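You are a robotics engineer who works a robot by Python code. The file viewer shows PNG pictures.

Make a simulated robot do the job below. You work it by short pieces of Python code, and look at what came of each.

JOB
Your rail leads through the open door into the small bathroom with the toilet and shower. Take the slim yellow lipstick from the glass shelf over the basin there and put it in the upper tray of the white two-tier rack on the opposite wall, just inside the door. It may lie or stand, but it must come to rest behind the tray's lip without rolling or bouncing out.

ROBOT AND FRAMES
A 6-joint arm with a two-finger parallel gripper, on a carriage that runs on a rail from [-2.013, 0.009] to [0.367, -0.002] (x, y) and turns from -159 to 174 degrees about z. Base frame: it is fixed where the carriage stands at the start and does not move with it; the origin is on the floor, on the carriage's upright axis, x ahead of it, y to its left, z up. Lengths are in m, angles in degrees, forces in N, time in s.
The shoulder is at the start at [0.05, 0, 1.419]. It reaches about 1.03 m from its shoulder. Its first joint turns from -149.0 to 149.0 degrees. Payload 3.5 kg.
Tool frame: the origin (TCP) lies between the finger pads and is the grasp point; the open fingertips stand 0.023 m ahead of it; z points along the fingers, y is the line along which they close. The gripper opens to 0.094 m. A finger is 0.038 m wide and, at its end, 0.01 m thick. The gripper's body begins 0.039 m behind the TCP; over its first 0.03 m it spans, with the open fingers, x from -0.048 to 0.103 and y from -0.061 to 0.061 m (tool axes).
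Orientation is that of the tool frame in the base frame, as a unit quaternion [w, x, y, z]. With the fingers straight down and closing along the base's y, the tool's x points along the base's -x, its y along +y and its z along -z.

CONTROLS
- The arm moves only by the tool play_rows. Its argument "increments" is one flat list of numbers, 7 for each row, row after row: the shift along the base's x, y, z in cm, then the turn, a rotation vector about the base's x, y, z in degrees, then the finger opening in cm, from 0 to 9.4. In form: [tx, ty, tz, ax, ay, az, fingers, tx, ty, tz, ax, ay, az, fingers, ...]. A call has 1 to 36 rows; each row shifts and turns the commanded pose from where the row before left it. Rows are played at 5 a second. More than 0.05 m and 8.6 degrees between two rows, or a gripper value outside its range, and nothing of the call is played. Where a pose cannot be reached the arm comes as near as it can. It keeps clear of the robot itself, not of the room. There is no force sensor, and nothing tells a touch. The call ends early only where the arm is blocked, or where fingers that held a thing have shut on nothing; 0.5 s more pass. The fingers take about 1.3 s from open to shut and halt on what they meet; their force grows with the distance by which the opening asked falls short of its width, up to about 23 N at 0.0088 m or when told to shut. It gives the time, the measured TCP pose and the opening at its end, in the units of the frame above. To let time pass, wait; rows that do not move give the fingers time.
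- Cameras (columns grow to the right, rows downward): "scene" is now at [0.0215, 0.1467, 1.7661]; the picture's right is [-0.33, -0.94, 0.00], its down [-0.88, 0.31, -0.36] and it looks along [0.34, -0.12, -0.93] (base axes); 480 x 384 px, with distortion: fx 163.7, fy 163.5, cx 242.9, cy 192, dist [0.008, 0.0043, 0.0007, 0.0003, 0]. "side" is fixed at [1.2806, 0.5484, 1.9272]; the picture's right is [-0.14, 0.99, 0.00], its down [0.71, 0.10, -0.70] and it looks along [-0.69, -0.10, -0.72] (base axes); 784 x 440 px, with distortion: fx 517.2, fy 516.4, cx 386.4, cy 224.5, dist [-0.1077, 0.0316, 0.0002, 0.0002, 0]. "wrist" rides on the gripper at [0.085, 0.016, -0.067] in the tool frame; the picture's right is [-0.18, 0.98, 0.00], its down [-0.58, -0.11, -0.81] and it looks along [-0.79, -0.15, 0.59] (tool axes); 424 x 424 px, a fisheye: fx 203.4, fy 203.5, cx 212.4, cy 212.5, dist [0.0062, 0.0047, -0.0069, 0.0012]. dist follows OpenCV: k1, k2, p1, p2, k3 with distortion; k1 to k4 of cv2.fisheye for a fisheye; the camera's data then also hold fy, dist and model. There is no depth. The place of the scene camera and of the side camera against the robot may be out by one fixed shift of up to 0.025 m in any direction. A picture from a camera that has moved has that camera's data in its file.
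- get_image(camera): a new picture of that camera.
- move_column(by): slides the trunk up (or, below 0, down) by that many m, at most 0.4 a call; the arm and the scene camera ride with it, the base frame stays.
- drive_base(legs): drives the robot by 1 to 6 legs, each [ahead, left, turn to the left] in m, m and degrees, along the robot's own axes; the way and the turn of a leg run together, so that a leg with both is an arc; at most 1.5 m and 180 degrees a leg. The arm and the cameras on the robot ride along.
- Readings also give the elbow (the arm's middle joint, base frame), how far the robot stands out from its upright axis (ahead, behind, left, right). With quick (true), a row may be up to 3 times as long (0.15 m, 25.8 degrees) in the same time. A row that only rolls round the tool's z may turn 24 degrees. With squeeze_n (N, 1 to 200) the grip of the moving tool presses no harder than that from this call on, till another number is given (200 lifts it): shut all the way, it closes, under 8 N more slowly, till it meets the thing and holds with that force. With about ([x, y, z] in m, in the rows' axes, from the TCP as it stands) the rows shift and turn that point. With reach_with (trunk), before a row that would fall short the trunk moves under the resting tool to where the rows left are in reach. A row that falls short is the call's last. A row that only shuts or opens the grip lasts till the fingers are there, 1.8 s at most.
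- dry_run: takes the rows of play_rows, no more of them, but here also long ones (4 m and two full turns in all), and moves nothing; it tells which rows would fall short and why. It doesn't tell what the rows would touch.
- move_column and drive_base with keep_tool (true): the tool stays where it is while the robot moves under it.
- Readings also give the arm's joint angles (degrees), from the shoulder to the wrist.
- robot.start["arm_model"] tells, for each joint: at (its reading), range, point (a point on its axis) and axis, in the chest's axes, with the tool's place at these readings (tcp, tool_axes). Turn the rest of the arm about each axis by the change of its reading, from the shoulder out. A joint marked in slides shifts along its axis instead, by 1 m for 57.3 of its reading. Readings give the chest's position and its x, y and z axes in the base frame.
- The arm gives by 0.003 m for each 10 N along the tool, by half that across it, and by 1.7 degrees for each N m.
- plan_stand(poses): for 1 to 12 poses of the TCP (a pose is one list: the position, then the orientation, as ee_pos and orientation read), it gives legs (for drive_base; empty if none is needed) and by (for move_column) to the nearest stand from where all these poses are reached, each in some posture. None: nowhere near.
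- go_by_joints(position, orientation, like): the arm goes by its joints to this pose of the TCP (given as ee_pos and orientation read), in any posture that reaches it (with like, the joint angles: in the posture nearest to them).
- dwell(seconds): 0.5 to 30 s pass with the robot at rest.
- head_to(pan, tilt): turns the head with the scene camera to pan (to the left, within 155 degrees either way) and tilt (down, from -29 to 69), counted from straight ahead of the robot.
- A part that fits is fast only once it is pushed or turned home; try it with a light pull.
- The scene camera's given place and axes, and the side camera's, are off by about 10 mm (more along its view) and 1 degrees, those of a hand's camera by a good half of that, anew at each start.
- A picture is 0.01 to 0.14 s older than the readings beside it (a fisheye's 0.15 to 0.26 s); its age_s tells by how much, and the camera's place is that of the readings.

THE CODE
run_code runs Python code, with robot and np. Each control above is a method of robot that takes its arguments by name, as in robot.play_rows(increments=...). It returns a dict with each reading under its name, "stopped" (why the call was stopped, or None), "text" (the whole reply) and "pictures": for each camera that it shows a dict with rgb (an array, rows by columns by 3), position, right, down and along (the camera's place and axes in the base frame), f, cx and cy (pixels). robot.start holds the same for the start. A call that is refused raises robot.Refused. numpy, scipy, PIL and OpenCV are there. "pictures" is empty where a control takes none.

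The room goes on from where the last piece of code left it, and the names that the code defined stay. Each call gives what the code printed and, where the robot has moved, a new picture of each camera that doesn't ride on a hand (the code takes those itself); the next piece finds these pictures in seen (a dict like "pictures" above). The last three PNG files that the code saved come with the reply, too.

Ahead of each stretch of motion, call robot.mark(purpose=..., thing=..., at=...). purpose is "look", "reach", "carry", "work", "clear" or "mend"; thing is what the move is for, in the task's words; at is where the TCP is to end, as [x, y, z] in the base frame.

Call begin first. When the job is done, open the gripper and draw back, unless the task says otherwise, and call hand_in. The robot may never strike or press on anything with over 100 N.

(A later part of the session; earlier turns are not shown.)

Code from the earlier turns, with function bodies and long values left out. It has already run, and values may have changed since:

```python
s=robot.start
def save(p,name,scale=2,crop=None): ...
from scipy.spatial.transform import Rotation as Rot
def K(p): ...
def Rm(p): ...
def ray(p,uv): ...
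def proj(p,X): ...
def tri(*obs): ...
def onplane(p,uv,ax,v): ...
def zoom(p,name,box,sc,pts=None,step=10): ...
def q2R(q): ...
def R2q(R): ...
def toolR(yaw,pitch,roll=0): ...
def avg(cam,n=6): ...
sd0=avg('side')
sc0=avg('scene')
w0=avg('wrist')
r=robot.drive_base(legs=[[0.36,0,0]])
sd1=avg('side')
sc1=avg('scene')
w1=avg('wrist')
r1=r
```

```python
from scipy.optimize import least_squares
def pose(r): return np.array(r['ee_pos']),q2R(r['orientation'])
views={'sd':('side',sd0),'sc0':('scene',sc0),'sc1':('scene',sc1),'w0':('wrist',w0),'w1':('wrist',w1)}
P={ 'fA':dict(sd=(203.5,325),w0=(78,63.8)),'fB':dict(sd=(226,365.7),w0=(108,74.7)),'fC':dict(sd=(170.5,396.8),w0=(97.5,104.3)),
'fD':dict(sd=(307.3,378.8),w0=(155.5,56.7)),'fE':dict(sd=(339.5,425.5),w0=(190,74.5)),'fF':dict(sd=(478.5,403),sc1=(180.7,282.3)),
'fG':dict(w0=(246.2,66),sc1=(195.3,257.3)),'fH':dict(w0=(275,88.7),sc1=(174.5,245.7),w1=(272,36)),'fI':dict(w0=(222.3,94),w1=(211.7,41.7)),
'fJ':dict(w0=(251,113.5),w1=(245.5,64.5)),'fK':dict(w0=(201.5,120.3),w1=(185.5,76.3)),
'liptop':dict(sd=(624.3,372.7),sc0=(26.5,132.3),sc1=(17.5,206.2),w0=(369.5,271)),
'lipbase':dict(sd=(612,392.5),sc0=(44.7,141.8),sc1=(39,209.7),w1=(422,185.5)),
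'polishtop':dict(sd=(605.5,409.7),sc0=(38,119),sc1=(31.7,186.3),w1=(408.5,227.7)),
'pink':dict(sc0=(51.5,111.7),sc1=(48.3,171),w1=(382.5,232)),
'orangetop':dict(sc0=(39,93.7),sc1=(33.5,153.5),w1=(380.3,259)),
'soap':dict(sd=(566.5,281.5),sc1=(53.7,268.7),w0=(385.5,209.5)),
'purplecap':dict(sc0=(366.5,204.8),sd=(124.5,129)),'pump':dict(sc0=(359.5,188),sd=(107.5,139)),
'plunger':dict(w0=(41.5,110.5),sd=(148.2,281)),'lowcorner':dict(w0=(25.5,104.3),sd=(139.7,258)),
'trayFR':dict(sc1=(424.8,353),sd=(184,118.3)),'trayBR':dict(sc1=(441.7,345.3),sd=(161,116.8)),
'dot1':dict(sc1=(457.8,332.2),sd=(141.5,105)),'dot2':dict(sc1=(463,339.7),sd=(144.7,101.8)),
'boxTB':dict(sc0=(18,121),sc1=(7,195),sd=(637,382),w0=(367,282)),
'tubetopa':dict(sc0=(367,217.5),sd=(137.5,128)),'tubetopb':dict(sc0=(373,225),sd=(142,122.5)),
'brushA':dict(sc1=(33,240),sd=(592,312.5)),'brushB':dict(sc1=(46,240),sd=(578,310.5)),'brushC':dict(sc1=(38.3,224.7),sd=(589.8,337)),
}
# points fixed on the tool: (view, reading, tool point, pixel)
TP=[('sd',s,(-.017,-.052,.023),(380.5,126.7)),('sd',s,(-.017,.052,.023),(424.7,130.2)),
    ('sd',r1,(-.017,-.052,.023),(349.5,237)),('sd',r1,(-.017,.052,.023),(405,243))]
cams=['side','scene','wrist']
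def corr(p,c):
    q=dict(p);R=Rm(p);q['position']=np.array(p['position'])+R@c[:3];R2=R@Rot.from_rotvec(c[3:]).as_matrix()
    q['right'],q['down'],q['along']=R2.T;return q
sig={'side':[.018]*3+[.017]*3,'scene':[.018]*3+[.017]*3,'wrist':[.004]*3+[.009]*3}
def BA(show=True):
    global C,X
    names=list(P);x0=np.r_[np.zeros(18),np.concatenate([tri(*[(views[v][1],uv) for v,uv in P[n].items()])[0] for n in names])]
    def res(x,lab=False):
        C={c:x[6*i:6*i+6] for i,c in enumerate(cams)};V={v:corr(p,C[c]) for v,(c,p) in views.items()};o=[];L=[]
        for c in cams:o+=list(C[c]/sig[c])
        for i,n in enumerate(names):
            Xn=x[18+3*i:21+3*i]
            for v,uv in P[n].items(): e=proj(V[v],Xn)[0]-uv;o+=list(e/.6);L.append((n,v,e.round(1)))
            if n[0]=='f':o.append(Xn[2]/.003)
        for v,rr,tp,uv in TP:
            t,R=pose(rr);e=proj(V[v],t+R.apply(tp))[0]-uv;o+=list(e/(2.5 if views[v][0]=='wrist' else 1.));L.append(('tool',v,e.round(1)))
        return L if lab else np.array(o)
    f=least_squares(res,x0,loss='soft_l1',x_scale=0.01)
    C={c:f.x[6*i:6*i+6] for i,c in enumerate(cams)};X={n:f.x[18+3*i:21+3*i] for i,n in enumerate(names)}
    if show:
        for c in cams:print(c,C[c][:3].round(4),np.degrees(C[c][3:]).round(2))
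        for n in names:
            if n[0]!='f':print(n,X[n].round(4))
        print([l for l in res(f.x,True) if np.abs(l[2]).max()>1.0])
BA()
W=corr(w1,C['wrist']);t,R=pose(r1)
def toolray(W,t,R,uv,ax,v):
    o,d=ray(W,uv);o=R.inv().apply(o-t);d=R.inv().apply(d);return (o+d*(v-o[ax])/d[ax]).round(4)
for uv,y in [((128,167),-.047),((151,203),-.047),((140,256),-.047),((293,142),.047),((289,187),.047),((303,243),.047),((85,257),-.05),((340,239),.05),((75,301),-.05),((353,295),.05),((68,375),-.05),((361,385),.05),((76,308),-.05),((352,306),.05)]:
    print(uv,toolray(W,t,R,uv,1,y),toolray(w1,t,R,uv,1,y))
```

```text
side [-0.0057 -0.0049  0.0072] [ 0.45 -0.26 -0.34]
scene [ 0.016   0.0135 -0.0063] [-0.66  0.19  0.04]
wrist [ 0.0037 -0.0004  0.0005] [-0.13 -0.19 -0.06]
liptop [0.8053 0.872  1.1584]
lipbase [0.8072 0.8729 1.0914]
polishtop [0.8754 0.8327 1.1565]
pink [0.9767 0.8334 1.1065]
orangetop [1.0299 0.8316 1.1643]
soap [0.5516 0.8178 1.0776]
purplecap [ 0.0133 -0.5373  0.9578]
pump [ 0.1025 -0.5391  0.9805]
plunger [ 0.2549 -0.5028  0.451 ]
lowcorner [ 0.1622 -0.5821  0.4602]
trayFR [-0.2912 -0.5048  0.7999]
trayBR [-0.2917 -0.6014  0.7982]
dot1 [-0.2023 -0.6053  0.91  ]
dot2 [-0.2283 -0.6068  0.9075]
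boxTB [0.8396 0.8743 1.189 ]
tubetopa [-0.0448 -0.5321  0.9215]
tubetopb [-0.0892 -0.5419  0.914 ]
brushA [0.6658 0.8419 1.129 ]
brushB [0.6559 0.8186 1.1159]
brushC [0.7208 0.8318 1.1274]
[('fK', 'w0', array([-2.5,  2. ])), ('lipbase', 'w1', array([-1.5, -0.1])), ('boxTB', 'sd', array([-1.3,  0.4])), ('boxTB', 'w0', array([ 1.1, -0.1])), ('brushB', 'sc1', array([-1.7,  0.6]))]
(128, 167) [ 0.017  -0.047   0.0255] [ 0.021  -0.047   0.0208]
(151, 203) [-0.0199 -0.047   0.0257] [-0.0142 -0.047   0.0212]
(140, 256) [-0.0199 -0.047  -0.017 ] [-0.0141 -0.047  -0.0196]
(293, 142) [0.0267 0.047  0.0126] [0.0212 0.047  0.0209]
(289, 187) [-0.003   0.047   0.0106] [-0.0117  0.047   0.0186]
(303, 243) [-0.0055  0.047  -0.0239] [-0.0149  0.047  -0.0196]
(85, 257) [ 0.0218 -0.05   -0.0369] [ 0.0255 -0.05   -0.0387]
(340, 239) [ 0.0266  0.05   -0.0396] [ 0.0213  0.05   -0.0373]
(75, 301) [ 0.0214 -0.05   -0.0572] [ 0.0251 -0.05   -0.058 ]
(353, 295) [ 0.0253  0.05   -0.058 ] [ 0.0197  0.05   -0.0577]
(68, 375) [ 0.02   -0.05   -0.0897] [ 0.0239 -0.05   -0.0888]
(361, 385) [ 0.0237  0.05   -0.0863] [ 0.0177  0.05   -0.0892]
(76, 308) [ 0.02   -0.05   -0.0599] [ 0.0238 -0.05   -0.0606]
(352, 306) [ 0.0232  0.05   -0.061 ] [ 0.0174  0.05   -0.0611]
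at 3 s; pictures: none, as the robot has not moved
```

```python
TP+=[('w1',r1,(.017,-.047,.023),(128,167)),('w1',r1,(-.017,-.047,.023),(151,203)),('w1',r1,(.017,.047,.023),(293,142)),('w1',r1,(-.017,.047,.023),(289,187))]
P.pop('fK');P.pop('brushB')
BA()
V={v:corr(p,C[c]) for v,(c,p) in views.items()}
for uv in [(365,209),(381.5,210.5),(365.5,223),(382,224.5)]: print('smallbox',toolray(V['sd'],*pose(r1),uv,0,-.048))
for uv in [(349,194),(402.5,199),(402,220),(403,223),(410.5,223.5),(402.5,242.5),(408.5,242.5)]: print('body',toolray(V['sd'],*pose(r1),uv,0,-.021))
print('right wall foot',[onplane(V['sd'],uv,2,0) for uv in [(197,280),(148,378),(215,246)]],[onplane(V['w0'],uv,2,0) for uv in [(55,51),(87,111)]])
print('left wall foot',[onplane(V['sd'],uv,2,0) for uv in [(515,356),(515.3,410)]],[onplane(V['w0'],uv,2,0) for uv in [(295,61),(293,140)]],[onplane(V['sc1'],uv,2,0) for uv in [(156,220),(166.5,291)]])
for n,uv in dict(boxTF=(585,374.5)).items(): print(n,tri((V['sd'],uv),(V['sc1'],(35,189.5)),(V['sc0'],(41,116.5)),(V['w1'],(414.5,233))))
print('shelf back corner',tri((V['sd'],(610,320)),(V['sc1'],(30.5,249))),'front',tri((V['sd'],(550,314)),(V['sc1'],(65,247))))
print('mirror',tri((V['w0'],(412,283)),(V['sd'],(635,257))))
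print('brush',[onplane(V['sc1'],uv,2,1.125) for uv in [(33,240),(47,240),(38,224),(51,223.5)]],[onplane(V['sd'],uv,2,1.125) for uv in [(592,312.5),(578,310.5),(590,337),(575,335)]])
print('dia',12.0/517*np.dot(X['liptop']-V['sd']['position'],V['sd']['along']))
```

```text
side [-0.0076 -0.0057  0.0077] [ 0.39 -0.17 -0.37]
scene [ 0.0175  0.0136 -0.004 ] [-0.68  0.08  0.09]
wrist [0.0005 0.0006 0.0028] [-0.01  0.08 -0.08]
liptop [0.8054 0.8717 1.1581]
lipbase [0.8074 0.8726 1.0913]
polishtop [0.8757 0.8322 1.1565]
pink [0.9773 0.833  1.106 ]
orangetop [1.0303 0.8309 1.164 ]
soap [0.5519 0.8173 1.0774]
purplecap [ 0.0137 -0.5359  0.956 ]
pump [ 0.1028 -0.5379  0.9787]
plunger [ 0.2582 -0.4982  0.4533]
lowcorner [ 0.1662 -0.5767  0.4631]
trayFR [-0.2887 -0.5021  0.7994]
trayBR [-0.289  -0.5984  0.7977]
dot1 [-0.1997 -0.6022  0.9094]
dot2 [-0.2256 -0.6037  0.907 ]
boxTB [0.8397 0.8736 1.1888]
tubetopa [-0.0443 -0.5307  0.9198]
tubetopb [-0.0885 -0.5404  0.9123]
brushA [0.6659 0.8416 1.1287]
brushC [0.7209 0.8316 1.1271]
[('lipbase', 'w1', array([-1.3, -0.1])), ('boxTB', 'sd', array([-1.6,  0.4])), ('tool', 'w1', array([1.2, 0.3])), ('tool', 'w1', array([-0.9,  1.5])), ('tool', 'w1', array([-1.9, -0.8]))]
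smallbox [-0.048  -0.0146 -0.0832]
smallbox [-0.048   0.0133 -0.0837]
smallbox [-0.048  -0.0146 -0.0499]
smallbox [-0.048   0.014  -0.0506]
body [-0.021  -0.047  -0.0885]
body [-0.021   0.0449 -0.0896]
body [-0.021   0.0453 -0.0396]
body [-0.021   0.0472 -0.0325]
body [-0.021   0.0605 -0.0332]
body [-0.021   0.0476  0.0183]
body [-0.021   0.0586  0.0165]
right wall foot [array([-0.1005, -0.5828,  0.    ]), array([ 0.4261, -0.5831,  0.    ]), array([-0.3244, -0.5793,  0.    ])] [array([-0.0451, -0.5826, -0.    ]), array([ 0.5045, -0.5698, -0.    ])]
left wall foot [array([0.0819, 0.9134, 0.    ]), array([0.3265, 0.9119, 0.    ])] [array([0.4691, 0.905 , 0.    ]), array([ 1.1001,  0.913 , -0.    ])] [array([0.9939, 0.9064, 0.    ]), array([0.2924, 0.9126, 0.    ])]
boxTF (array([0.8356, 0.7906, 1.1881]), [0.0032, 0.0035, 0.0057, 0.0044])
shelf back corner (array([0.651 , 0.8892, 1.091 ]), [0.0008, 0.0008]) front (array([0.627 , 0.7855, 1.0654]), [0.0074, 0.0074])
mirror (array([0.6333, 0.8854, 1.2641]), [0.0047, 0.0047])
brush [array([0.668 , 0.8453, 1.125 ]), array([0.6512, 0.7993, 1.125 ]), array([0.7259, 0.8343, 1.125 ]), array([0.712, 0.79 , 1.125])] [array([0.6628, 0.8432, 1.125 ]), array([0.6618, 0.8167, 1.125 ]), array([0.719 , 0.8331, 1.125 ]), array([0.7183, 0.8057, 1.125 ])]
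dia 0.019406597575257666
at 3 s; pictures: none, as the robot has not moved
```

```python
b=onplane(V['sd'],(161,116.8),1,-.579);print(b,onplane(V['sd'],(103.5,188),1,-.579),onplane(V['sc1'],(441.7,345.3),1,-.579))
zl=b[2];print([onplane(V['sd'],uv,2,zl) for uv in [(184.5,118.3),(130,190),(160,152)]],[onplane(V['sc1'],uv,2,zl) for uv in [(424.8,353),(402.5,319.5)]])
print('floor',onplane(V['sc1'],(422,323),1,-.576),onplane(V['sd'],(156,138),1,-.576),'bottom',onplane(V['sd'],(160,167),1,-.482),onplane(V['sc1'],(397,321.5),1,-.482))
print('tube cap',onplane(V['sd'],(151.5,156.5),2,.785),'door frame',[onplane(V['sd'],uv,2,0) for uv in [(215,246),(222,245.5),(232,231)]])
print('bar end',tri((V['sd'],(36,9)),(V['sc0'],(463,99))),'thermo knob',tri((V['sd'],(107,56)),(V['sc0'],(434,210))))
print('towel',[tri((V['sc0'],a),(V['sc1'],b)) for a,b in [((306,101),(336.5,150)),((348,2),(426,55))]])
def boxpts(lo,hi,d=.004):
    g=[np.linspace(l,h,max(2,int((h-l)/d)+1)) for l,h in zip(lo,hi)];G=np.stack(np.meshgrid(*g,indexing='ij'),-1).reshape(-1,3)
    return G[(np.isclose(G,lo)|np.isclose(G,hi)).any(1)]
def grip(w):
    sp=np.random.RandomState(0).randn(400,3);sp/=np.linalg.norm(sp,axis=1)[:,None]
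    f=np.r_[boxpts((-.019,w/2,.0),(.019,w/2+.011,.023)),boxpts((-.019,w/2,-.039),(.019,w/2+.014,.0))]
    return dict(fing=np.r_[f,f*[1,-1,1]],body=boxpts((-.023,-.05,-.09),(.023,.05,-.039)),sbox=boxpts((-.048,-.015,-.085),(-.023,.015,-.048)),
      cam=np.r_[boxpts((.072,0,-.095),(.108,.034,-.053)),boxpts((.02,0,-.105),(.09,.03,-.075))],wrist=np.r_[sp*.062+[0,0,-.172],sp*.045+[0,0,-.11]])
def sd_box(Q,lo,hi):
    d=np.maximum(np.array(lo)-Q,Q-np.array(hi));return np.linalg.norm(np.maximum(d,0),axis=1)+np.minimum(d.max(1),0)
OB1=dict(wall=((0,.908,0),(2,1,2)),box=((.836,.785,1.09),(1.08,.88,1.19)),mirror=((.63,.882,1.255),(1.3,1,2)),brush=((.648,.795,1.09),(.732,.85,1.13)),shelf=((.63,.77,1.07),(1.3,.9,1.091)))
OB2=dict(wall=((-1,-.7,0),(2,-.575,2)),lip=((-.265,-.487,.775),(.17,-.481,.82)),end=((-.266,-.58,.775),(-.26,-.481,.82)),floor=((-.265,-.58,.77),(.17,-.481,.782)),tube=((-.09,-.55,.78),(-.04,-.51,.925)),bottles=((-.015,-.56,.78),(.15,-.5,.99)),frame=((-.5,-.6,0),(-.32,-.53,2)))
def clear(t,R,w,OB,n=3):
    o=[]
    for g,Q in GR(w).items():
        Q=t+R.apply(Q)
        for k,(lo,hi) in OB.items():o.append((round(float(sd_box(Q,lo,hi).min()),3),g,k))
    return sorted(o)[:n]
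import functools;GR=functools.lru_cache(None)(grip)
for p in (25,35,45,115,125,135):
  for y in (40,50,60):
    R=toolR(y,p);t=np.array([.806,.872,1.143 if p<90 else 1.148])-R.apply([0,0,.008])
    print(p,y,t.round(3),clear(t,R,.04,OB1))
```

```text
[-0.2577 -0.579   0.8207] [ 0.1687 -0.579   0.8223] [-0.2761 -0.579   0.8182]
[array([-0.2595, -0.4797,  0.8207]), array([ 0.1632, -0.4831,  0.8207]), array([-0.0446, -0.4765,  0.8207])] [array([-0.2742, -0.4891,  0.8207]), array([-0.1484, -0.4802,  0.8207])]
floor [-0.2026 -0.576   0.7918] [-0.1801 -0.576   0.7753] bottom [-0.022  -0.482   0.7693] [-0.1739 -0.482   0.771 ]
tube cap [-0.0574 -0.5289  0.785 ] door frame [array([-0.3244, -0.5793,  0.    ]), array([-0.3334, -0.5447,  0.    ]), array([-0.4393, -0.5303,  0.    ])]
bar end (array([ 0.1709, -0.523 ,  1.4387]), [0.004, 0.004]) thermo knob (array([-0.0851, -0.576 ,  1.1698]), [0.0008, 0.0008])
towel [(array([ 0.6883, -0.5066,  1.0307]), [0.0029, 0.0029]), (array([ 0.6927, -0.5187,  1.4477]), [0.0123, 0.0123])]
25 40 [0.8   0.867 1.146] [(-0.006, 'fing', 'box'), (-0.002, 'fing', 'wall'), (0.0, 'sbox', 'brush')]
25 50 [0.801 0.866 1.146] [(-0.008, 'fing', 'box'), (-0.0, 'fing', 'wall'), (0.004, 'sbox', 'brush')]
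25 60 [0.802 0.866 1.146] [(-0.006, 'fing', 'box'), (0.002, 'fing', 'wall'), (0.003, 'body', 'box')]
35 40 [0.801 0.868 1.148] [(-0.008, 'fing', 'box'), (-0.003, 'fing', 'wall'), (0.002, 'cam', 'mirror')]
35 50 [0.802 0.867 1.148] [(-0.009, 'fing', 'box'), (-0.002, 'fing', 'wall'), (0.001, 'cam', 'mirror')]
35 60 [0.803 0.866 1.148] [(-0.007, 'fing', 'box'), (-0.001, 'body', 'box'), (-0.0, 'cam', 'mirror')]
45 40 [0.802 0.868 1.149] [(-0.009, 'cam', 'mirror'), (-0.008, 'fing', 'box'), (-0.003, 'fing', 'wall')]
45 50 [0.802 0.868 1.149] [(-0.011, 'cam', 'mirror'), (-0.009, 'fing', 'box'), (-0.002, 'fing', 'wall')]
45 60 [0.803 0.867 1.149] [(-0.013, 'cam', 'mirror'), (-0.006, 'fing', 'box'), (-0.002, 'body', 'box')]
115 40 [0.809 0.874 1.155] [(-0.059, 'wrist', 'mirror'), (-0.046, 'cam', 'wall'), (-0.046, 'wrist', 'wall')]
115 50 [0.808 0.875 1.155] [(-0.058, 'wrist', 'mirror'), (-0.046, 'cam', 'wall'), (-0.046, 'wrist', 'wall')]
115 60 [0.808 0.875 1.155] [(-0.059, 'wrist', 'mirror'), (-0.046, 'cam', 'wall'), (-0.046, 'wrist', 'wall')]
125 40 [0.81  0.875 1.155] [(-0.058, 'wrist', 'mirror'), (-0.046, 'body', 'wall'), (-0.046, 'cam', 'wall')]
125 50 [0.809 0.876 1.155] [(-0.059, 'wrist', 'mirror'), (-0.046, 'body', 'wall'), (-0.046, 'cam', 'wall')]
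125 60 [0.808 0.876 1.155] [(-0.059, 'wrist', 'mirror'), (-0.046, 'body', 'wall'), (-0.046, 'cam', 'wall')]
135 40 [0.81  0.876 1.154] [(-0.059, 'wrist', 'mirror'), (-0.046, 'body', 'wall'), (-0.046, 'cam', 'wall')]
135 50 [0.81  0.876 1.154] [(-0.059, 'wrist', 'mirror'), (-0.046, 'body', 'wall'), (-0.046, 'cam', 'wall')]
135 60 [0.809 0.877 1.154] [(-0.059, 'wrist', 'mirror'), (-0.046, 'body', 'wall'), (-0.046, 'cam', 'wall')]
at 3 s; pictures: none, as the robot has not moved
```

```python
def tcp_for(top,yaw,p,e=.011,dz=.010):
    a,pp=np.radians([yaw,p]);h=np.array([np.cos(a),np.sin(a),0])
    return np.array(top)+h*(e-.023*np.cos(pp)-.017*np.sin(pp))+[0,0,-dz+.023*np.sin(pp)-.017*np.cos(pp)]
for roll,ps in((0,(30,40,45)),(180,(45,50,55,60))):
 for p in ps:
  for y in (30,38,45,52):
    R=toolR(y,p,roll);t=tcp_for([.806,.872,1.159],y,p)
    wc=t-R.apply([0,0,.172])
    print(roll,p,y,t.round(3),round(np.hypot(wc[0]-.413,wc[1]),3),clear(t,R,.032,OB1,5))
print()
for roll,ps in((0,(40,)),(180,(50,55))):
 for p in ps:
  for y in (-90,-110,-130):
    R=toolR(y,p,roll);t=tcp_for([-.18,-.53,.845],y,p)
    wc=t-R.apply([0,0,.172])
    print(roll,p,y,t.round(3),wc.round(3),round(np.degrees(np.arctan2(wc[1],wc[0]-.413))),clear(t,R,.032,OB2,5))
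```

```text
0 30 30 [0.791 0.863 1.146] 0.827 [(-0.002, 'sbox', 'brush'), (0.006, 'fing', 'box'), (0.007, 'fing', 'wall'), (0.013, 'body', 'wall'), (0.015, 'cam', 'mirror')]
0 30 38 [0.792 0.861 1.146] 0.813 [(-0.001, 'sbox', 'brush'), (0.004, 'fing', 'box'), (0.007, 'fing', 'wall'), (0.016, 'cam', 'mirror'), (0.018, 'body', 'brush')]
0 30 45 [0.794 0.86  1.146] 0.803 [(0.002, 'fing', 'box'), (0.002, 'sbox', 'brush'), (0.008, 'fing', 'wall'), (0.016, 'body', 'brush'), (0.017, 'cam', 'mirror')]
0 30 52 [0.795 0.858 1.146] 0.796 [(0.001, 'fing', 'box'), (0.006, 'sbox', 'brush'), (0.01, 'fing', 'wall'), (0.015, 'body', 'box'), (0.015, 'body', 'brush')]
0 40 30 [0.791 0.863 1.151] 0.84 [(0.004, 'cam', 'mirror'), (0.006, 'fing', 'box'), (0.006, 'fing', 'wall'), (0.009, 'body', 'wall'), (0.015, 'sbox', 'brush')]
0 40 38 [0.792 0.861 1.151] 0.827 [(0.003, 'cam', 'mirror'), (0.004, 'fing', 'box'), (0.007, 'fing', 'wall'), (0.015, 'sbox', 'brush'), (0.017, 'body', 'wall')]
0 40 45 [0.794 0.86  1.151] 0.819 [(0.002, 'cam', 'mirror'), (0.002, 'fing', 'box'), (0.008, 'fing', 'wall'), (0.015, 'sbox', 'brush'), (0.018, 'body', 'box')]
0 40 52 [0.795 0.858 1.151] 0.812 [(0.001, 'cam', 'mirror'), (0.001, 'fing', 'box'), (0.01, 'fing', 'wall'), (0.011, 'body', 'box'), (0.018, 'sbox', 'brush')]
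0 45 30 [0.791 0.863 1.153] 0.848 [(-0.001, 'cam', 'mirror'), (0.006, 'fing', 'box'), (0.006, 'fing', 'wall'), (0.007, 'body', 'wall'), (0.018, 'wrist', 'mirror')]
0 45 38 [0.792 0.861 1.153] 0.836 [(-0.003, 'cam', 'mirror'), (0.004, 'fing', 'box'), (0.007, 'fing', 'wall'), (0.014, 'body', 'wall'), (0.023, 'body', 'box')]
0 45 45 [0.794 0.86  1.153] 0.828 [(-0.005, 'cam', 'mirror'), (0.002, 'fing', 'box'), (0.008, 'fing', 'wall'), (0.016, 'body', 'box'), (0.021, 'body', 'wall')]
0 45 52 [0.795 0.858 1.153] 0.822 [(-0.007, 'cam', 'mirror'), (0.001, 'fing', 'box'), (0.01, 'fing', 'wall'), (0.011, 'body', 'box'), (0.019, 'cam', 'wall')]
180 45 30 [0.791 0.863 1.153] 0.848 [(-0.016, 'cam', 'brush'), (0.006, 'fing', 'box'), (0.006, 'fing', 'wall'), (0.007, 'body', 'wall'), (0.018, 'wrist', 'mirror')]
180 45 38 [0.792 0.861 1.153] 0.836 [(-0.016, 'cam', 'brush'), (0.004, 'fing', 'box'), (0.007, 'fing', 'wall'), (0.014, 'body', 'wall'), (0.023, 'body', 'box')]
180 45 45 [0.794 0.86  1.153] 0.828 [(-0.01, 'cam', 'brush'), (0.002, 'fing', 'box'), (0.008, 'fing', 'wall'), (0.016, 'body', 'box'), (0.021, 'body', 'wall')]
180 45 52 [0.795 0.858 1.153] 0.822 [(-0.004, 'cam', 'brush'), (0.001, 'fing', 'box'), (0.01, 'fing', 'wall'), (0.011, 'body', 'box'), (0.023, 'cam', 'shelf')]
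180 50 30 [0.791 0.864 1.156] 0.856 [(-0.003, 'cam', 'brush'), (0.005, 'body', 'wall'), (0.006, 'fing', 'box'), (0.006, 'fing', 'wall'), (0.011, 'wrist', 'mirror')]
180 50 38 [0.793 0.862 1.156] 0.846 [(-0.003, 'cam', 'brush'), (0.004, 'fing', 'box'), (0.007, 'fing', 'wall'), (0.012, 'body', 'wall'), (0.017, 'body', 'mirror')]
180 50 45 [0.794 0.86  1.156] 0.839 [(-0.003, 'cam', 'brush'), (0.002, 'fing', 'box'), (0.008, 'fing', 'wall'), (0.016, 'body', 'box'), (0.018, 'body', 'wall')]
180 50 52 [0.796 0.859 1.156] 0.833 [(0.001, 'fing', 'box'), (0.003, 'cam', 'brush'), (0.01, 'fing', 'wall'), (0.011, 'body', 'box'), (0.024, 'body', 'wall')]
180 55 30 [0.792 0.864 1.158] 0.866 [(0.003, 'body', 'wall'), (0.006, 'fing', 'box'), (0.006, 'fing', 'wall'), (0.006, 'wrist', 'mirror'), (0.009, 'sbox', 'mirror')]
180 55 38 [0.793 0.862 1.158] 0.857 [(0.003, 'fing', 'box'), (0.007, 'fing', 'wall'), (0.009, 'body', 'wall'), (0.01, 'body', 'mirror'), (0.01, 'cam', 'brush')]
180 55 45 [0.795 0.861 1.158] 0.85 [(0.002, 'fing', 'box'), (0.008, 'fing', 'wall'), (0.01, 'cam', 'brush'), (0.014, 'body', 'mirror'), (0.015, 'body', 'box')]
180 55 52 [0.796 0.859 1.158] 0.845 [(0.001, 'fing', 'box'), (0.009, 'fing', 'wall'), (0.011, 'body', 'box'), (0.013, 'cam', 'brush'), (0.018, 'sbox', 'mirror')]
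180 60 30 [0.793 0.864 1.16 ] 0.876 [(-0.001, 'wrist', 'mirror'), (0.0, 'body', 'wall'), (0.004, 'sbox', 'mirror'), (0.005, 'body', 'mirror'), (0.005, 'fing', 'box')]
180 60 38 [0.794 0.863 1.16 ] 0.868 [(0.003, 'fing', 'box'), (0.005, 'body', 'mirror'), (0.006, 'body', 'wall'), (0.007, 'fing', 'wall'), (0.007, 'sbox', 'mirror')]
180 60 45 [0.795 0.861 1.16 ] 0.863 [(0.002, 'fing', 'box'), (0.006, 'body', 'mirror'), (0.008, 'fing', 'wall'), (0.009, 'sbox', 'mirror'), (0.011, 'body', 'wall')]
180 60 52 [0.797 0.86  1.16 ] 0.858 [(0.001, 'fing', 'box'), (0.009, 'fing', 'wall'), (0.011, 'body', 'box'), (0.011, 'sbox', 'mirror'), (0.012, 'body', 'mirror')]

0 40 -90 [-0.18  -0.512  0.837] [-0.18  -0.381  0.947] -147 [(0.01, 'fing', 'lip'), (0.025, 'fing', 'floor'), (0.028, 'body', 'lip'), (0.033, 'fing', 'wall'), (0.034, 'cam', 'wall')]
0 40 -110 [-0.174 -0.514  0.837] [-0.129 -0.39   0.947] -144 [(0.005, 'fing', 'lip'), (0.024, 'body', 'lip'), (0.024, 'fing', 'wall'), (0.025, 'fing', 'floor'), (0.027, 'sbox', 'lip')]
0 40 -130 [-0.169 -0.517  0.837] [-0.084 -0.416  0.947] -140 [(0.002, 'fing', 'lip'), (0.006, 'body', 'tube'), (0.013, 'sbox', 'lip'), (0.018, 'fing', 'wall'), (0.018, 'wrist', 'tube')]
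180 50 -90 [-0.18  -0.513  0.842] [-0.18  -0.403  0.973] -146 [(0.015, 'fing', 'lip'), (0.03, 'fing', 'floor'), (0.032, 'fing', 'wall'), (0.038, 'body', 'lip'), (0.04, 'body', 'tube')]
180 50 -110 [-0.174 -0.514  0.842] [-0.136 -0.41   0.973] -143 [(0.009, 'fing', 'lip'), (0.024, 'fing', 'wall'), (0.028, 'body', 'tube'), (0.03, 'fing', 'floor'), (0.037, 'body', 'lip')]
180 50 -130 [-0.169 -0.517  0.842] [-0.098 -0.432  0.973] -140 [(0.006, 'body', 'tube'), (0.007, 'fing', 'lip'), (0.014, 'wrist', 'tube'), (0.018, 'fing', 'wall'), (0.019, 'cam', 'lip')]
180 55 -90 [-0.18  -0.514  0.844] [-0.18  -0.415  0.985] -145 [(0.017, 'fing', 'lip'), (0.032, 'fing', 'floor'), (0.032, 'fing', 'wall'), (0.04, 'body', 'tube'), (0.044, 'body', 'lip')]
180 55 -110 [-0.174 -0.515  0.844] [-0.141 -0.422  0.985] -143 [(0.011, 'fing', 'lip'), (0.024, 'fing', 'wall'), (0.028, 'body', 'tube'), (0.032, 'fing', 'floor'), (0.039, 'wrist', 'tube')]
180 55 -130 [-0.17  -0.518  0.844] [-0.106 -0.442  0.985] -140 [(0.006, 'body', 'tube'), (0.008, 'fing', 'lip'), (0.013, 'wrist', 'tube'), (0.018, 'fing', 'wall'), (0.026, 'cam', 'lip')]
at 3 s; pictures: none, as the robot has not moved
```

```python
LW=.172
def rows_from(r,poses,widths):
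    t,R=pose(r);out=[]
    for (t2,R2),w in zip(poses,widths):
        out+=list((t2-t)*100)+list(np.degrees((R2*R.inv()).as_rotvec()))+[w];t,R=t2,R2
    return [round(float(v),4) for v in out]
def ease(n): u=np.arange(1,n+1)/n; return u*u*(3-2*u)
def wc_of(r): t,R=pose(r); return t-R.apply([0,0,LW])
def at(wc,R): return (np.array(wc)+R.apply([0,0,LW]),R)
wc0=wc_of(r1);Rg=toolR(38,55,180)
wc1=np.array([.76,.72,0])-Rg.apply([0,0,LW]);wc1[2]=wc0[2]
E=ease(12);ps=[at(wc0+(wc1-wc0)*u,toolR(38*u,90-35*u,180)) for u in E]
rows=rows_from(r1,ps,9.4-6.2*E)
d=robot.dry_run(increments=rows);print(d)
print([onplane(V['sd'],uv,1,.905) for uv in [(678,160),(698,117),(730,38)]],[onplane(V['sd'],uv,0,.62) for uv in [(612,110),(562,23),(655,136)]])
```

```text
{'stopped': None, 'text': 'every row is in reach', 'every row is in reach': '', 'pictures': {}}
[array([0.5768, 0.905 , 1.4329]), array([0.5748, 0.905 , 1.5132]), array([0.5616, 0.905 , 1.6329])] [array([0.62  , 0.7614, 1.5363]), array([0.62  , 0.6648, 1.6543]), array([0.62  , 0.8343, 1.5011])]
at 3 s; pictures: scene, side
```

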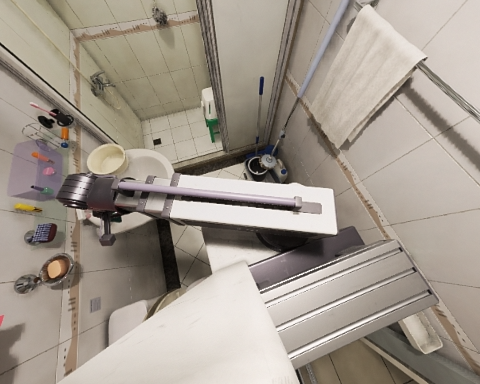

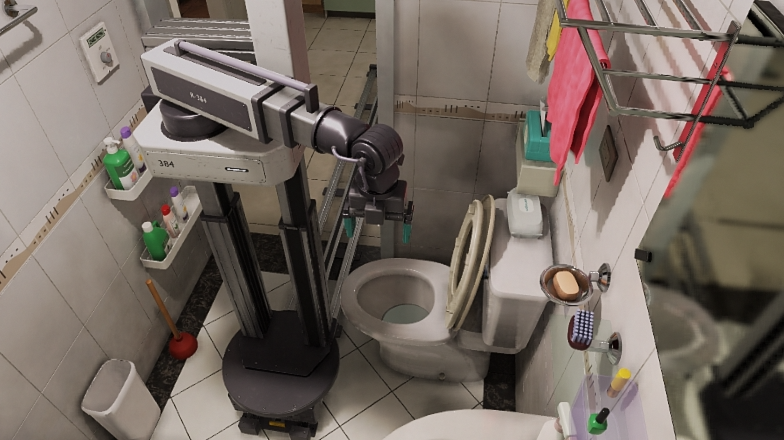

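```python
robot.mark(purpose='reach',thing='slim yellow lipstick',at=[0.76,0.72,1.277])
r2=robot.play_rows(increments=rows);print(r2['text'])
sd2=avg('side');sc2=avg('scene');w2=avg('wrist')
zoom(sd2,'a.png',(440,160,700,440),4,step=20)
zoom(w2,'b.png',(0,0,424,424),3,proj(corr(w2,C['wrist']),[X[k] for k in('liptop','lipbase','polishtop','pink','orangetop','boxTB','soap')]),step=20)
zoom(w2,'c.png',(70,70,270,220),6)
```

```text
clock: 5.7
ee_pos: [0.762, 0.7207, 1.2789]
orientation: [0.282, -0.311, 0.902, 0.098]
width: 0.0326
joint angles: [-67.5, 0.0, 9.0, 9.0, -18.8, -60.1, 34.7]
elbow: [0.6465, 0.5649, 1.4162]
joints allow a turn about the tool's z of: [130.0, -200.0]
trunk travel left (down, up): [-0.944, 0.026]
robot x, y, heading: [0.3625, -0.0047, 0.1]
stands out: [0.439, 2.588, 0.759, 0.218]
chest position: [0.3633, -0.0022, 1.4194]
chest axes: [[1.0, 0.0031, 0.0], [-0.0031, 1.0, -0.0001], [0.0, 0.0001, 1.0]]
head pan, tilt: [-19.3, 68.8]
at 6 s; pictures: scene, side, a.png, b.png, c.png
```

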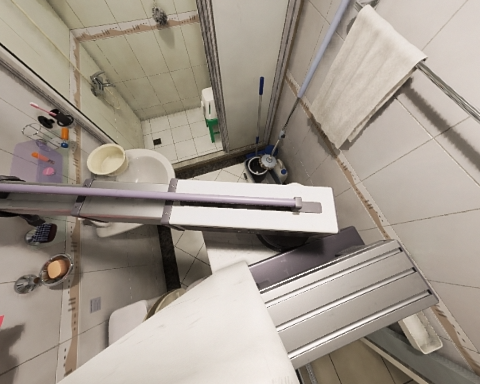

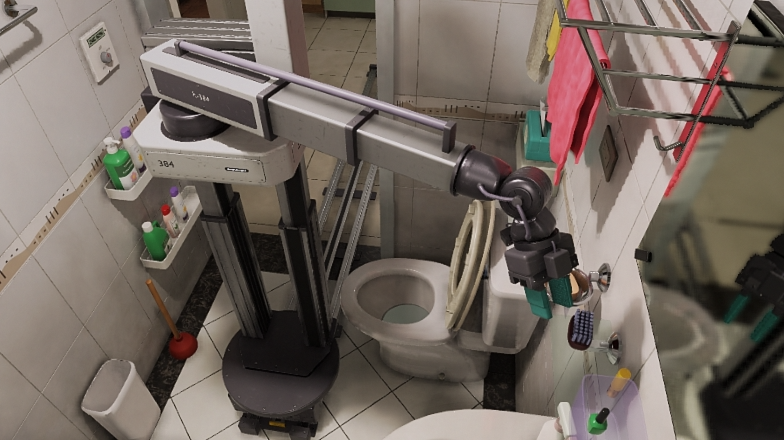

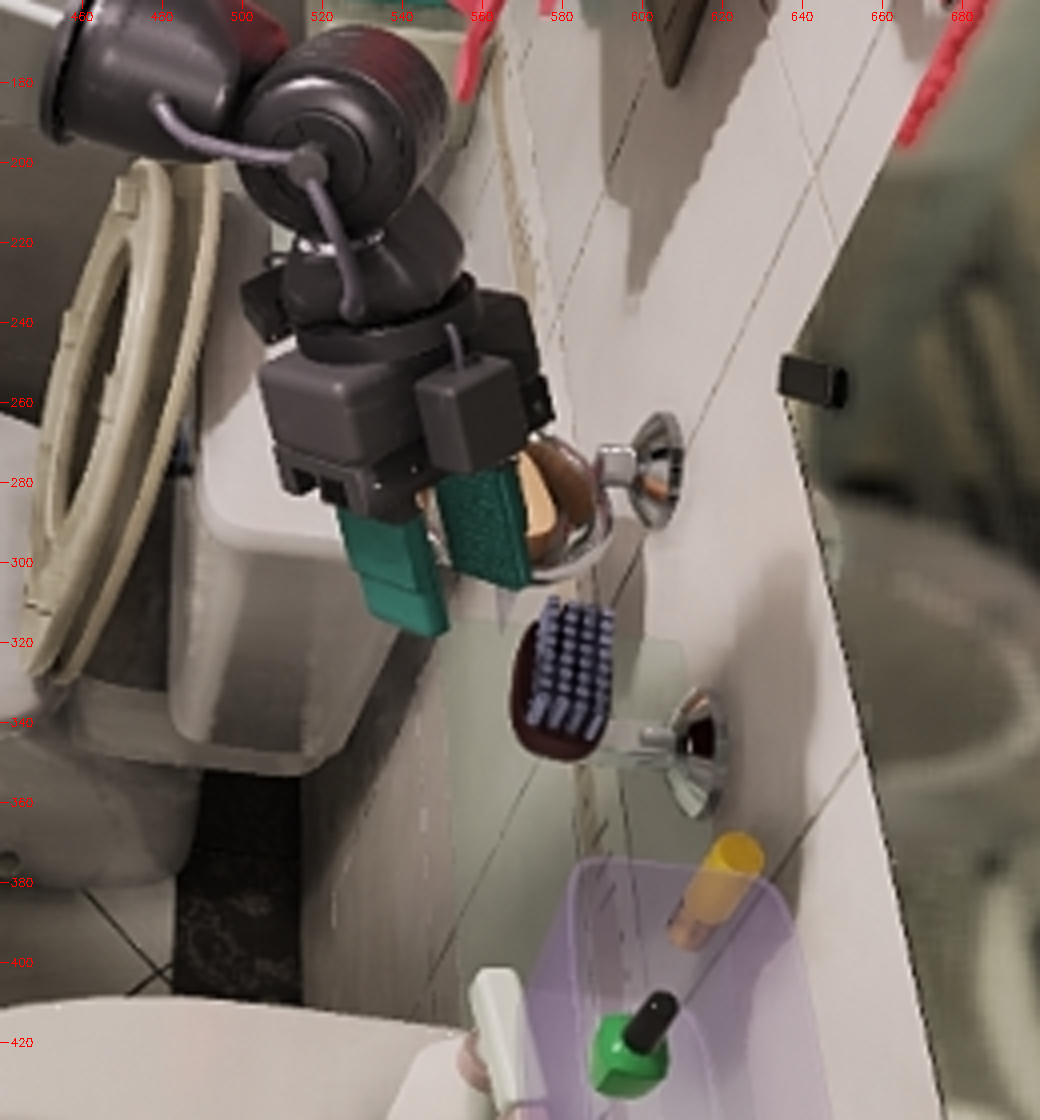

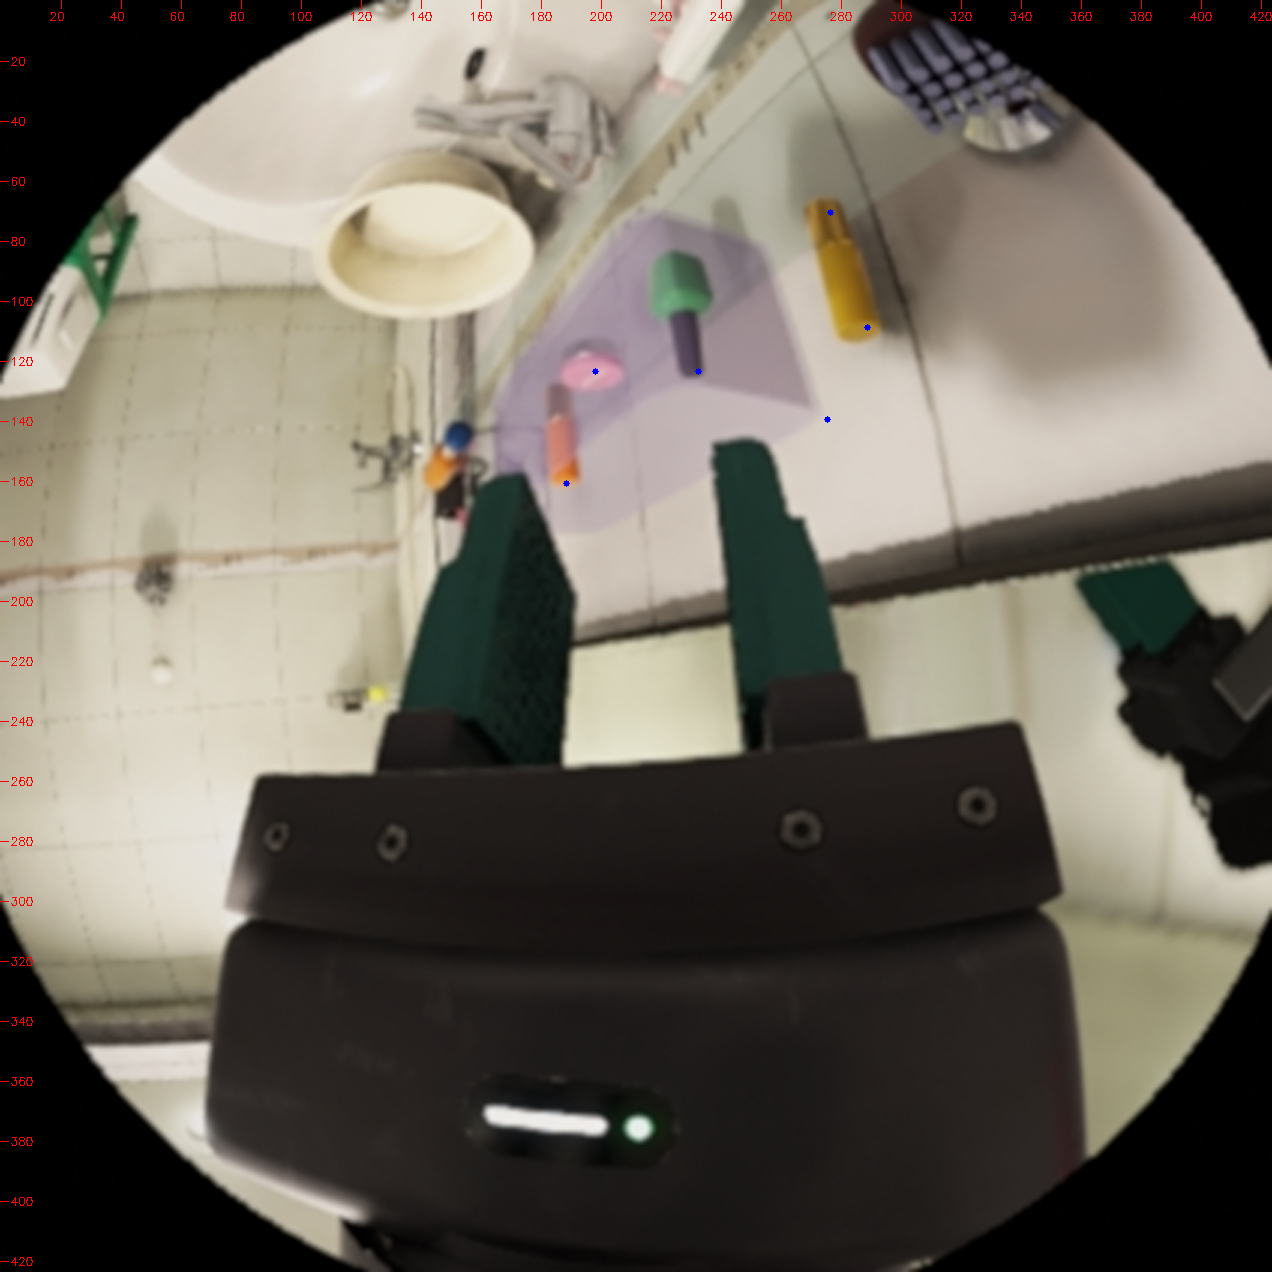

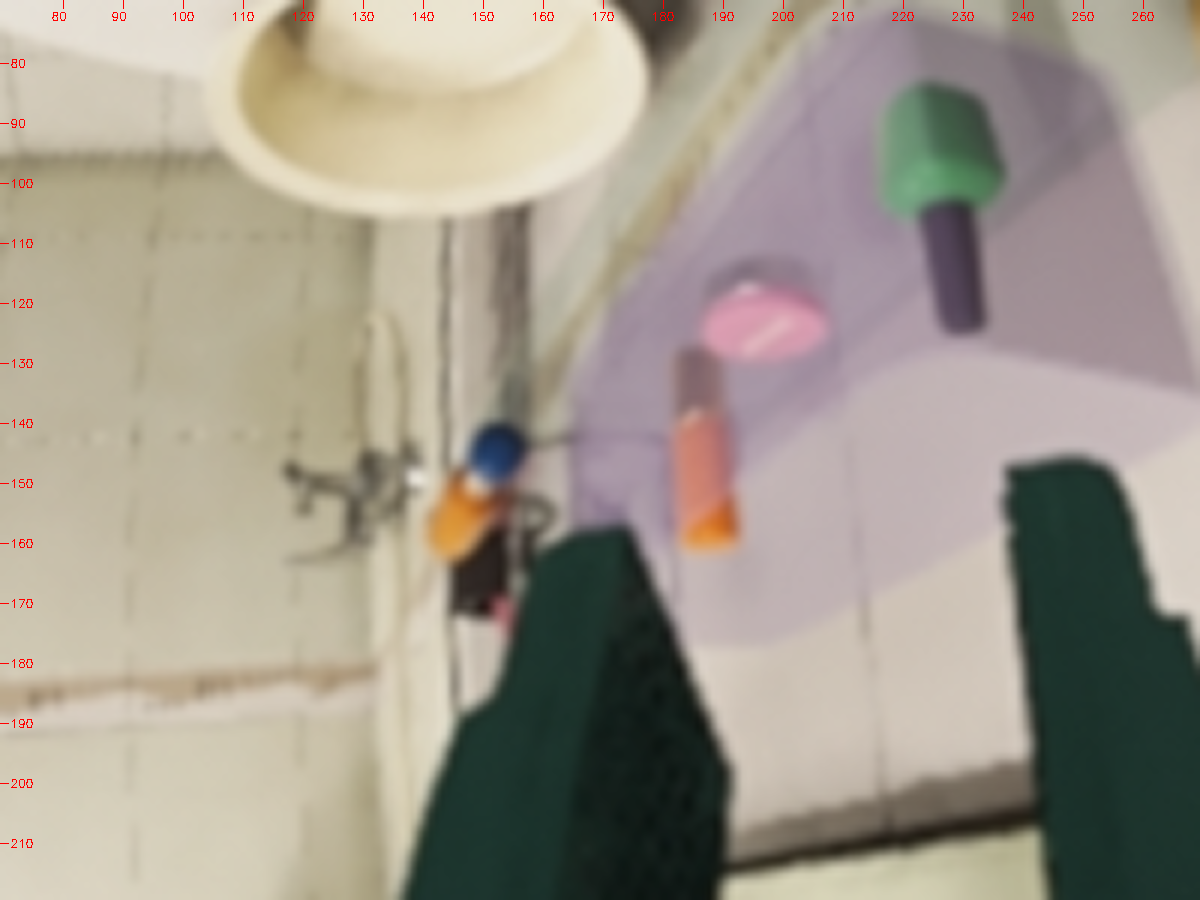

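```python
zoom(w2,'a.png',(240,0,360,145),8)
zoom(sd2,'b.png',(495,225,595,325),10)
views['w2']=('wrist',w2)
for k,uv in dict(liptop=(285.5,108.7),lipbase=(274,70),polishtop=(230,123),pink=(197,123.3),orangetop=(187.7,159.5),boxTB=(272,136.5)).items():P[k]['w2']=uv
TP+=[('w2',r2,(.017,-.0163,.023),(174.3,157.3)),('w2',r2,(-.017,-.0163,.023),(191.5,198)),('w2',r2,(.017,.0163,.023),(237,147.3))]
BA()
V={v:corr(p,C[c]) for v,(c,p) in views.items()}
t,R=pose(r2)
print(proj(V['sd'],t+R.apply([(-.017,-.0163,.023),(-.017,.0163,.023),(.017,.0163,.023)])))
```

```text
side [-0.0081 -0.0048  0.0064] [ 0.4  -0.18 -0.06]
scene [ 0.0153  0.0126 -0.0034] [-0.6   0.24  0.15]
wrist [0.0017 0.0008 0.003 ] [-0.08 -0.26 -0.05]
liptop [0.8092 0.8696 1.1577]
lipbase [0.8105 0.8709 1.0901]
polishtop [0.8787 0.8303 1.1557]
pink [0.9807 0.8315 1.1049]
orangetop [1.0345 0.8302 1.1616]
soap [0.555  0.8162 1.0762]
purplecap [ 0.0146 -0.5326  0.9624]
pump [ 0.1032 -0.535   0.9849]
plunger [ 0.2546 -0.5022  0.4547]
lowcorner [ 0.162  -0.5806  0.4646]
trayFR [-0.2814 -0.4951  0.8098]
trayBR [-0.2815 -0.5902  0.8089]
dot1 [-0.193  -0.5938  0.9199]
dot2 [-0.2185 -0.595   0.9177]
boxTB [0.8429 0.8711 1.1867]
tubetopa [-0.0431 -0.5272  0.9263]
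tubetopb [-0.0871 -0.5366  0.919 ]
brushA [0.669  0.8404 1.1276]
brushC [0.724  0.8302 1.1261]
[('lipbase', 'w1', array([-1.6, -0. ])), ('boxTB', 'sd', array([-2.4,  0.7])), ('boxTB', 'w2', array([0.5, 1.2])), ('tool', 'w1', array([-0.6, -1.2])), ('tool', 'w1', array([-1.7,  0.5])), ('tool', 'w1', array([-2.3, -1.5])), ('tool', 'w2', array([1.8, 0.5])), ('tool', 'w2', array([ 0.4, -1.2])), ('tool', 'w2', array([-2.1,  1.3]))]
[[552.55939128 317.16296524]
 [568.13792825 308.31619189]
 [553.21388437 303.11354396]]
at 6 s; pictures: a.png, b.png
```

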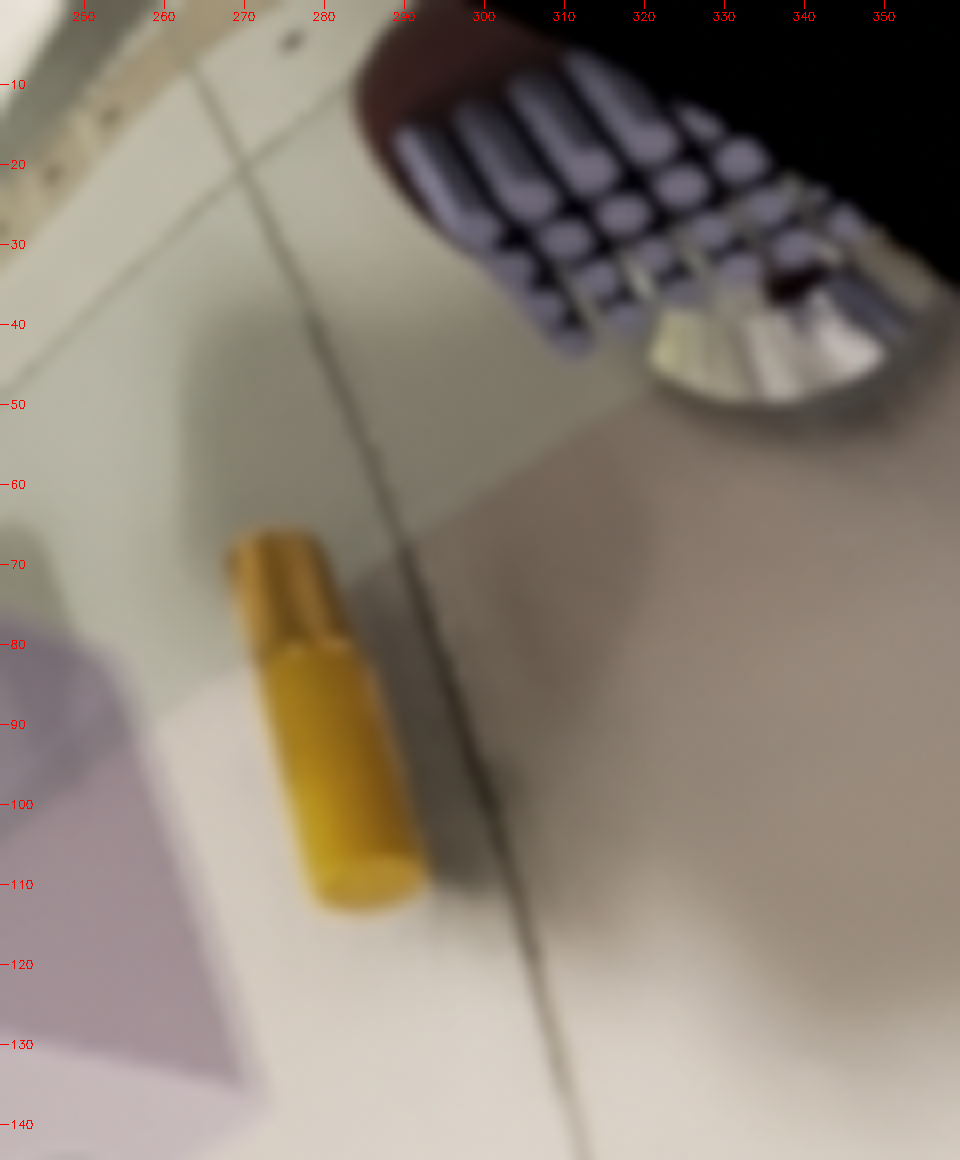

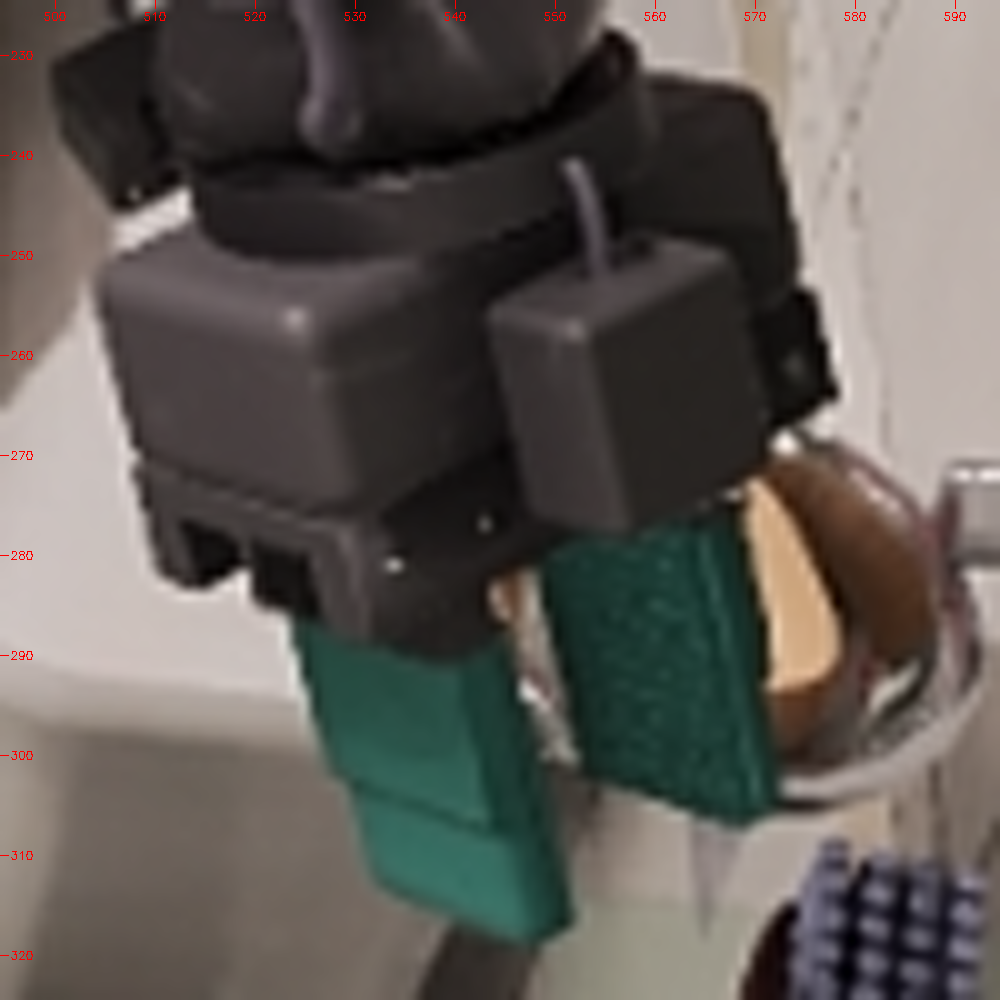

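```python
P['liptop']['w2']=(285.7,109.7)
TP+=[('sd',r2,(-.017,-.0163,.023),(551.8,316.5)),('sd',r2,(-.017,.0163,.023),(568.3,307.3)),('sd',r2,(.017,.0163,.023),(553,302.3))]
BA(False);print(X['liptop'],X['lipbase'])
robot.mark(purpose='reach',thing='slim yellow lipstick',at=[0.762,0.721,1.158])
r3=robot.move_column(by=-0.120);print(r3['text'])
sd3=avg('side');sc3=avg('scene');w3=avg('wrist')
zoom(sd3,'a.png',(440,200,700,440),4,step=20)
pp=proj(corr(w3,C['wrist']),[X[k] for k in('liptop','lipbase','polishtop','pink','orangetop','boxTB','brushA','brushC')]);print(pp)
zoom(w3,'b.png',(0,0,424,424),3,pp,step=20)
zoom(w3,'c.png',(200,90,424,250),6)
```

```text
[0.81015498 0.87041371 1.15786733] [0.81125142 0.87171772 1.08944001]
clock: 7.7
ee_pos: [0.7607, 0.7203, 1.1589]
orientation: [0.283, -0.311, 0.902, 0.099]
width: 0.0326
joint angles: [-67.6, 0.0, 9.0, 9.0, -19.0, -60.1, 34.8]
elbow: [0.6462, 0.5656, 1.3007]
trunk travel left (down, up): [-0.824, 0.146]
robot x, y, heading: [0.3625, -0.0047, 0.1]
stands out: [0.439, 2.588, 0.759, 0.219]
chest position: [0.3637, -0.0021, 1.2999]
chest axes: [[1.0, 0.0031, 0.0], [-0.0031, 1.0, 0.0001], [0.0, -0.0001, 1.0]]
head pan, tilt: [-19.3, 68.8]
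[[303.1607174  202.10399505]
 [294.13478742 146.56960675]
 [241.50513239 207.65173131]
 [203.34952521 184.80384784]
 [193.57772962 218.80658497]
 [285.2847036  227.07948587]
 [417.00222433 139.97858324]
 [352.27995701 151.40253404]]
at 8 s; pictures: scene, side, a.png, b.png, c.png
```

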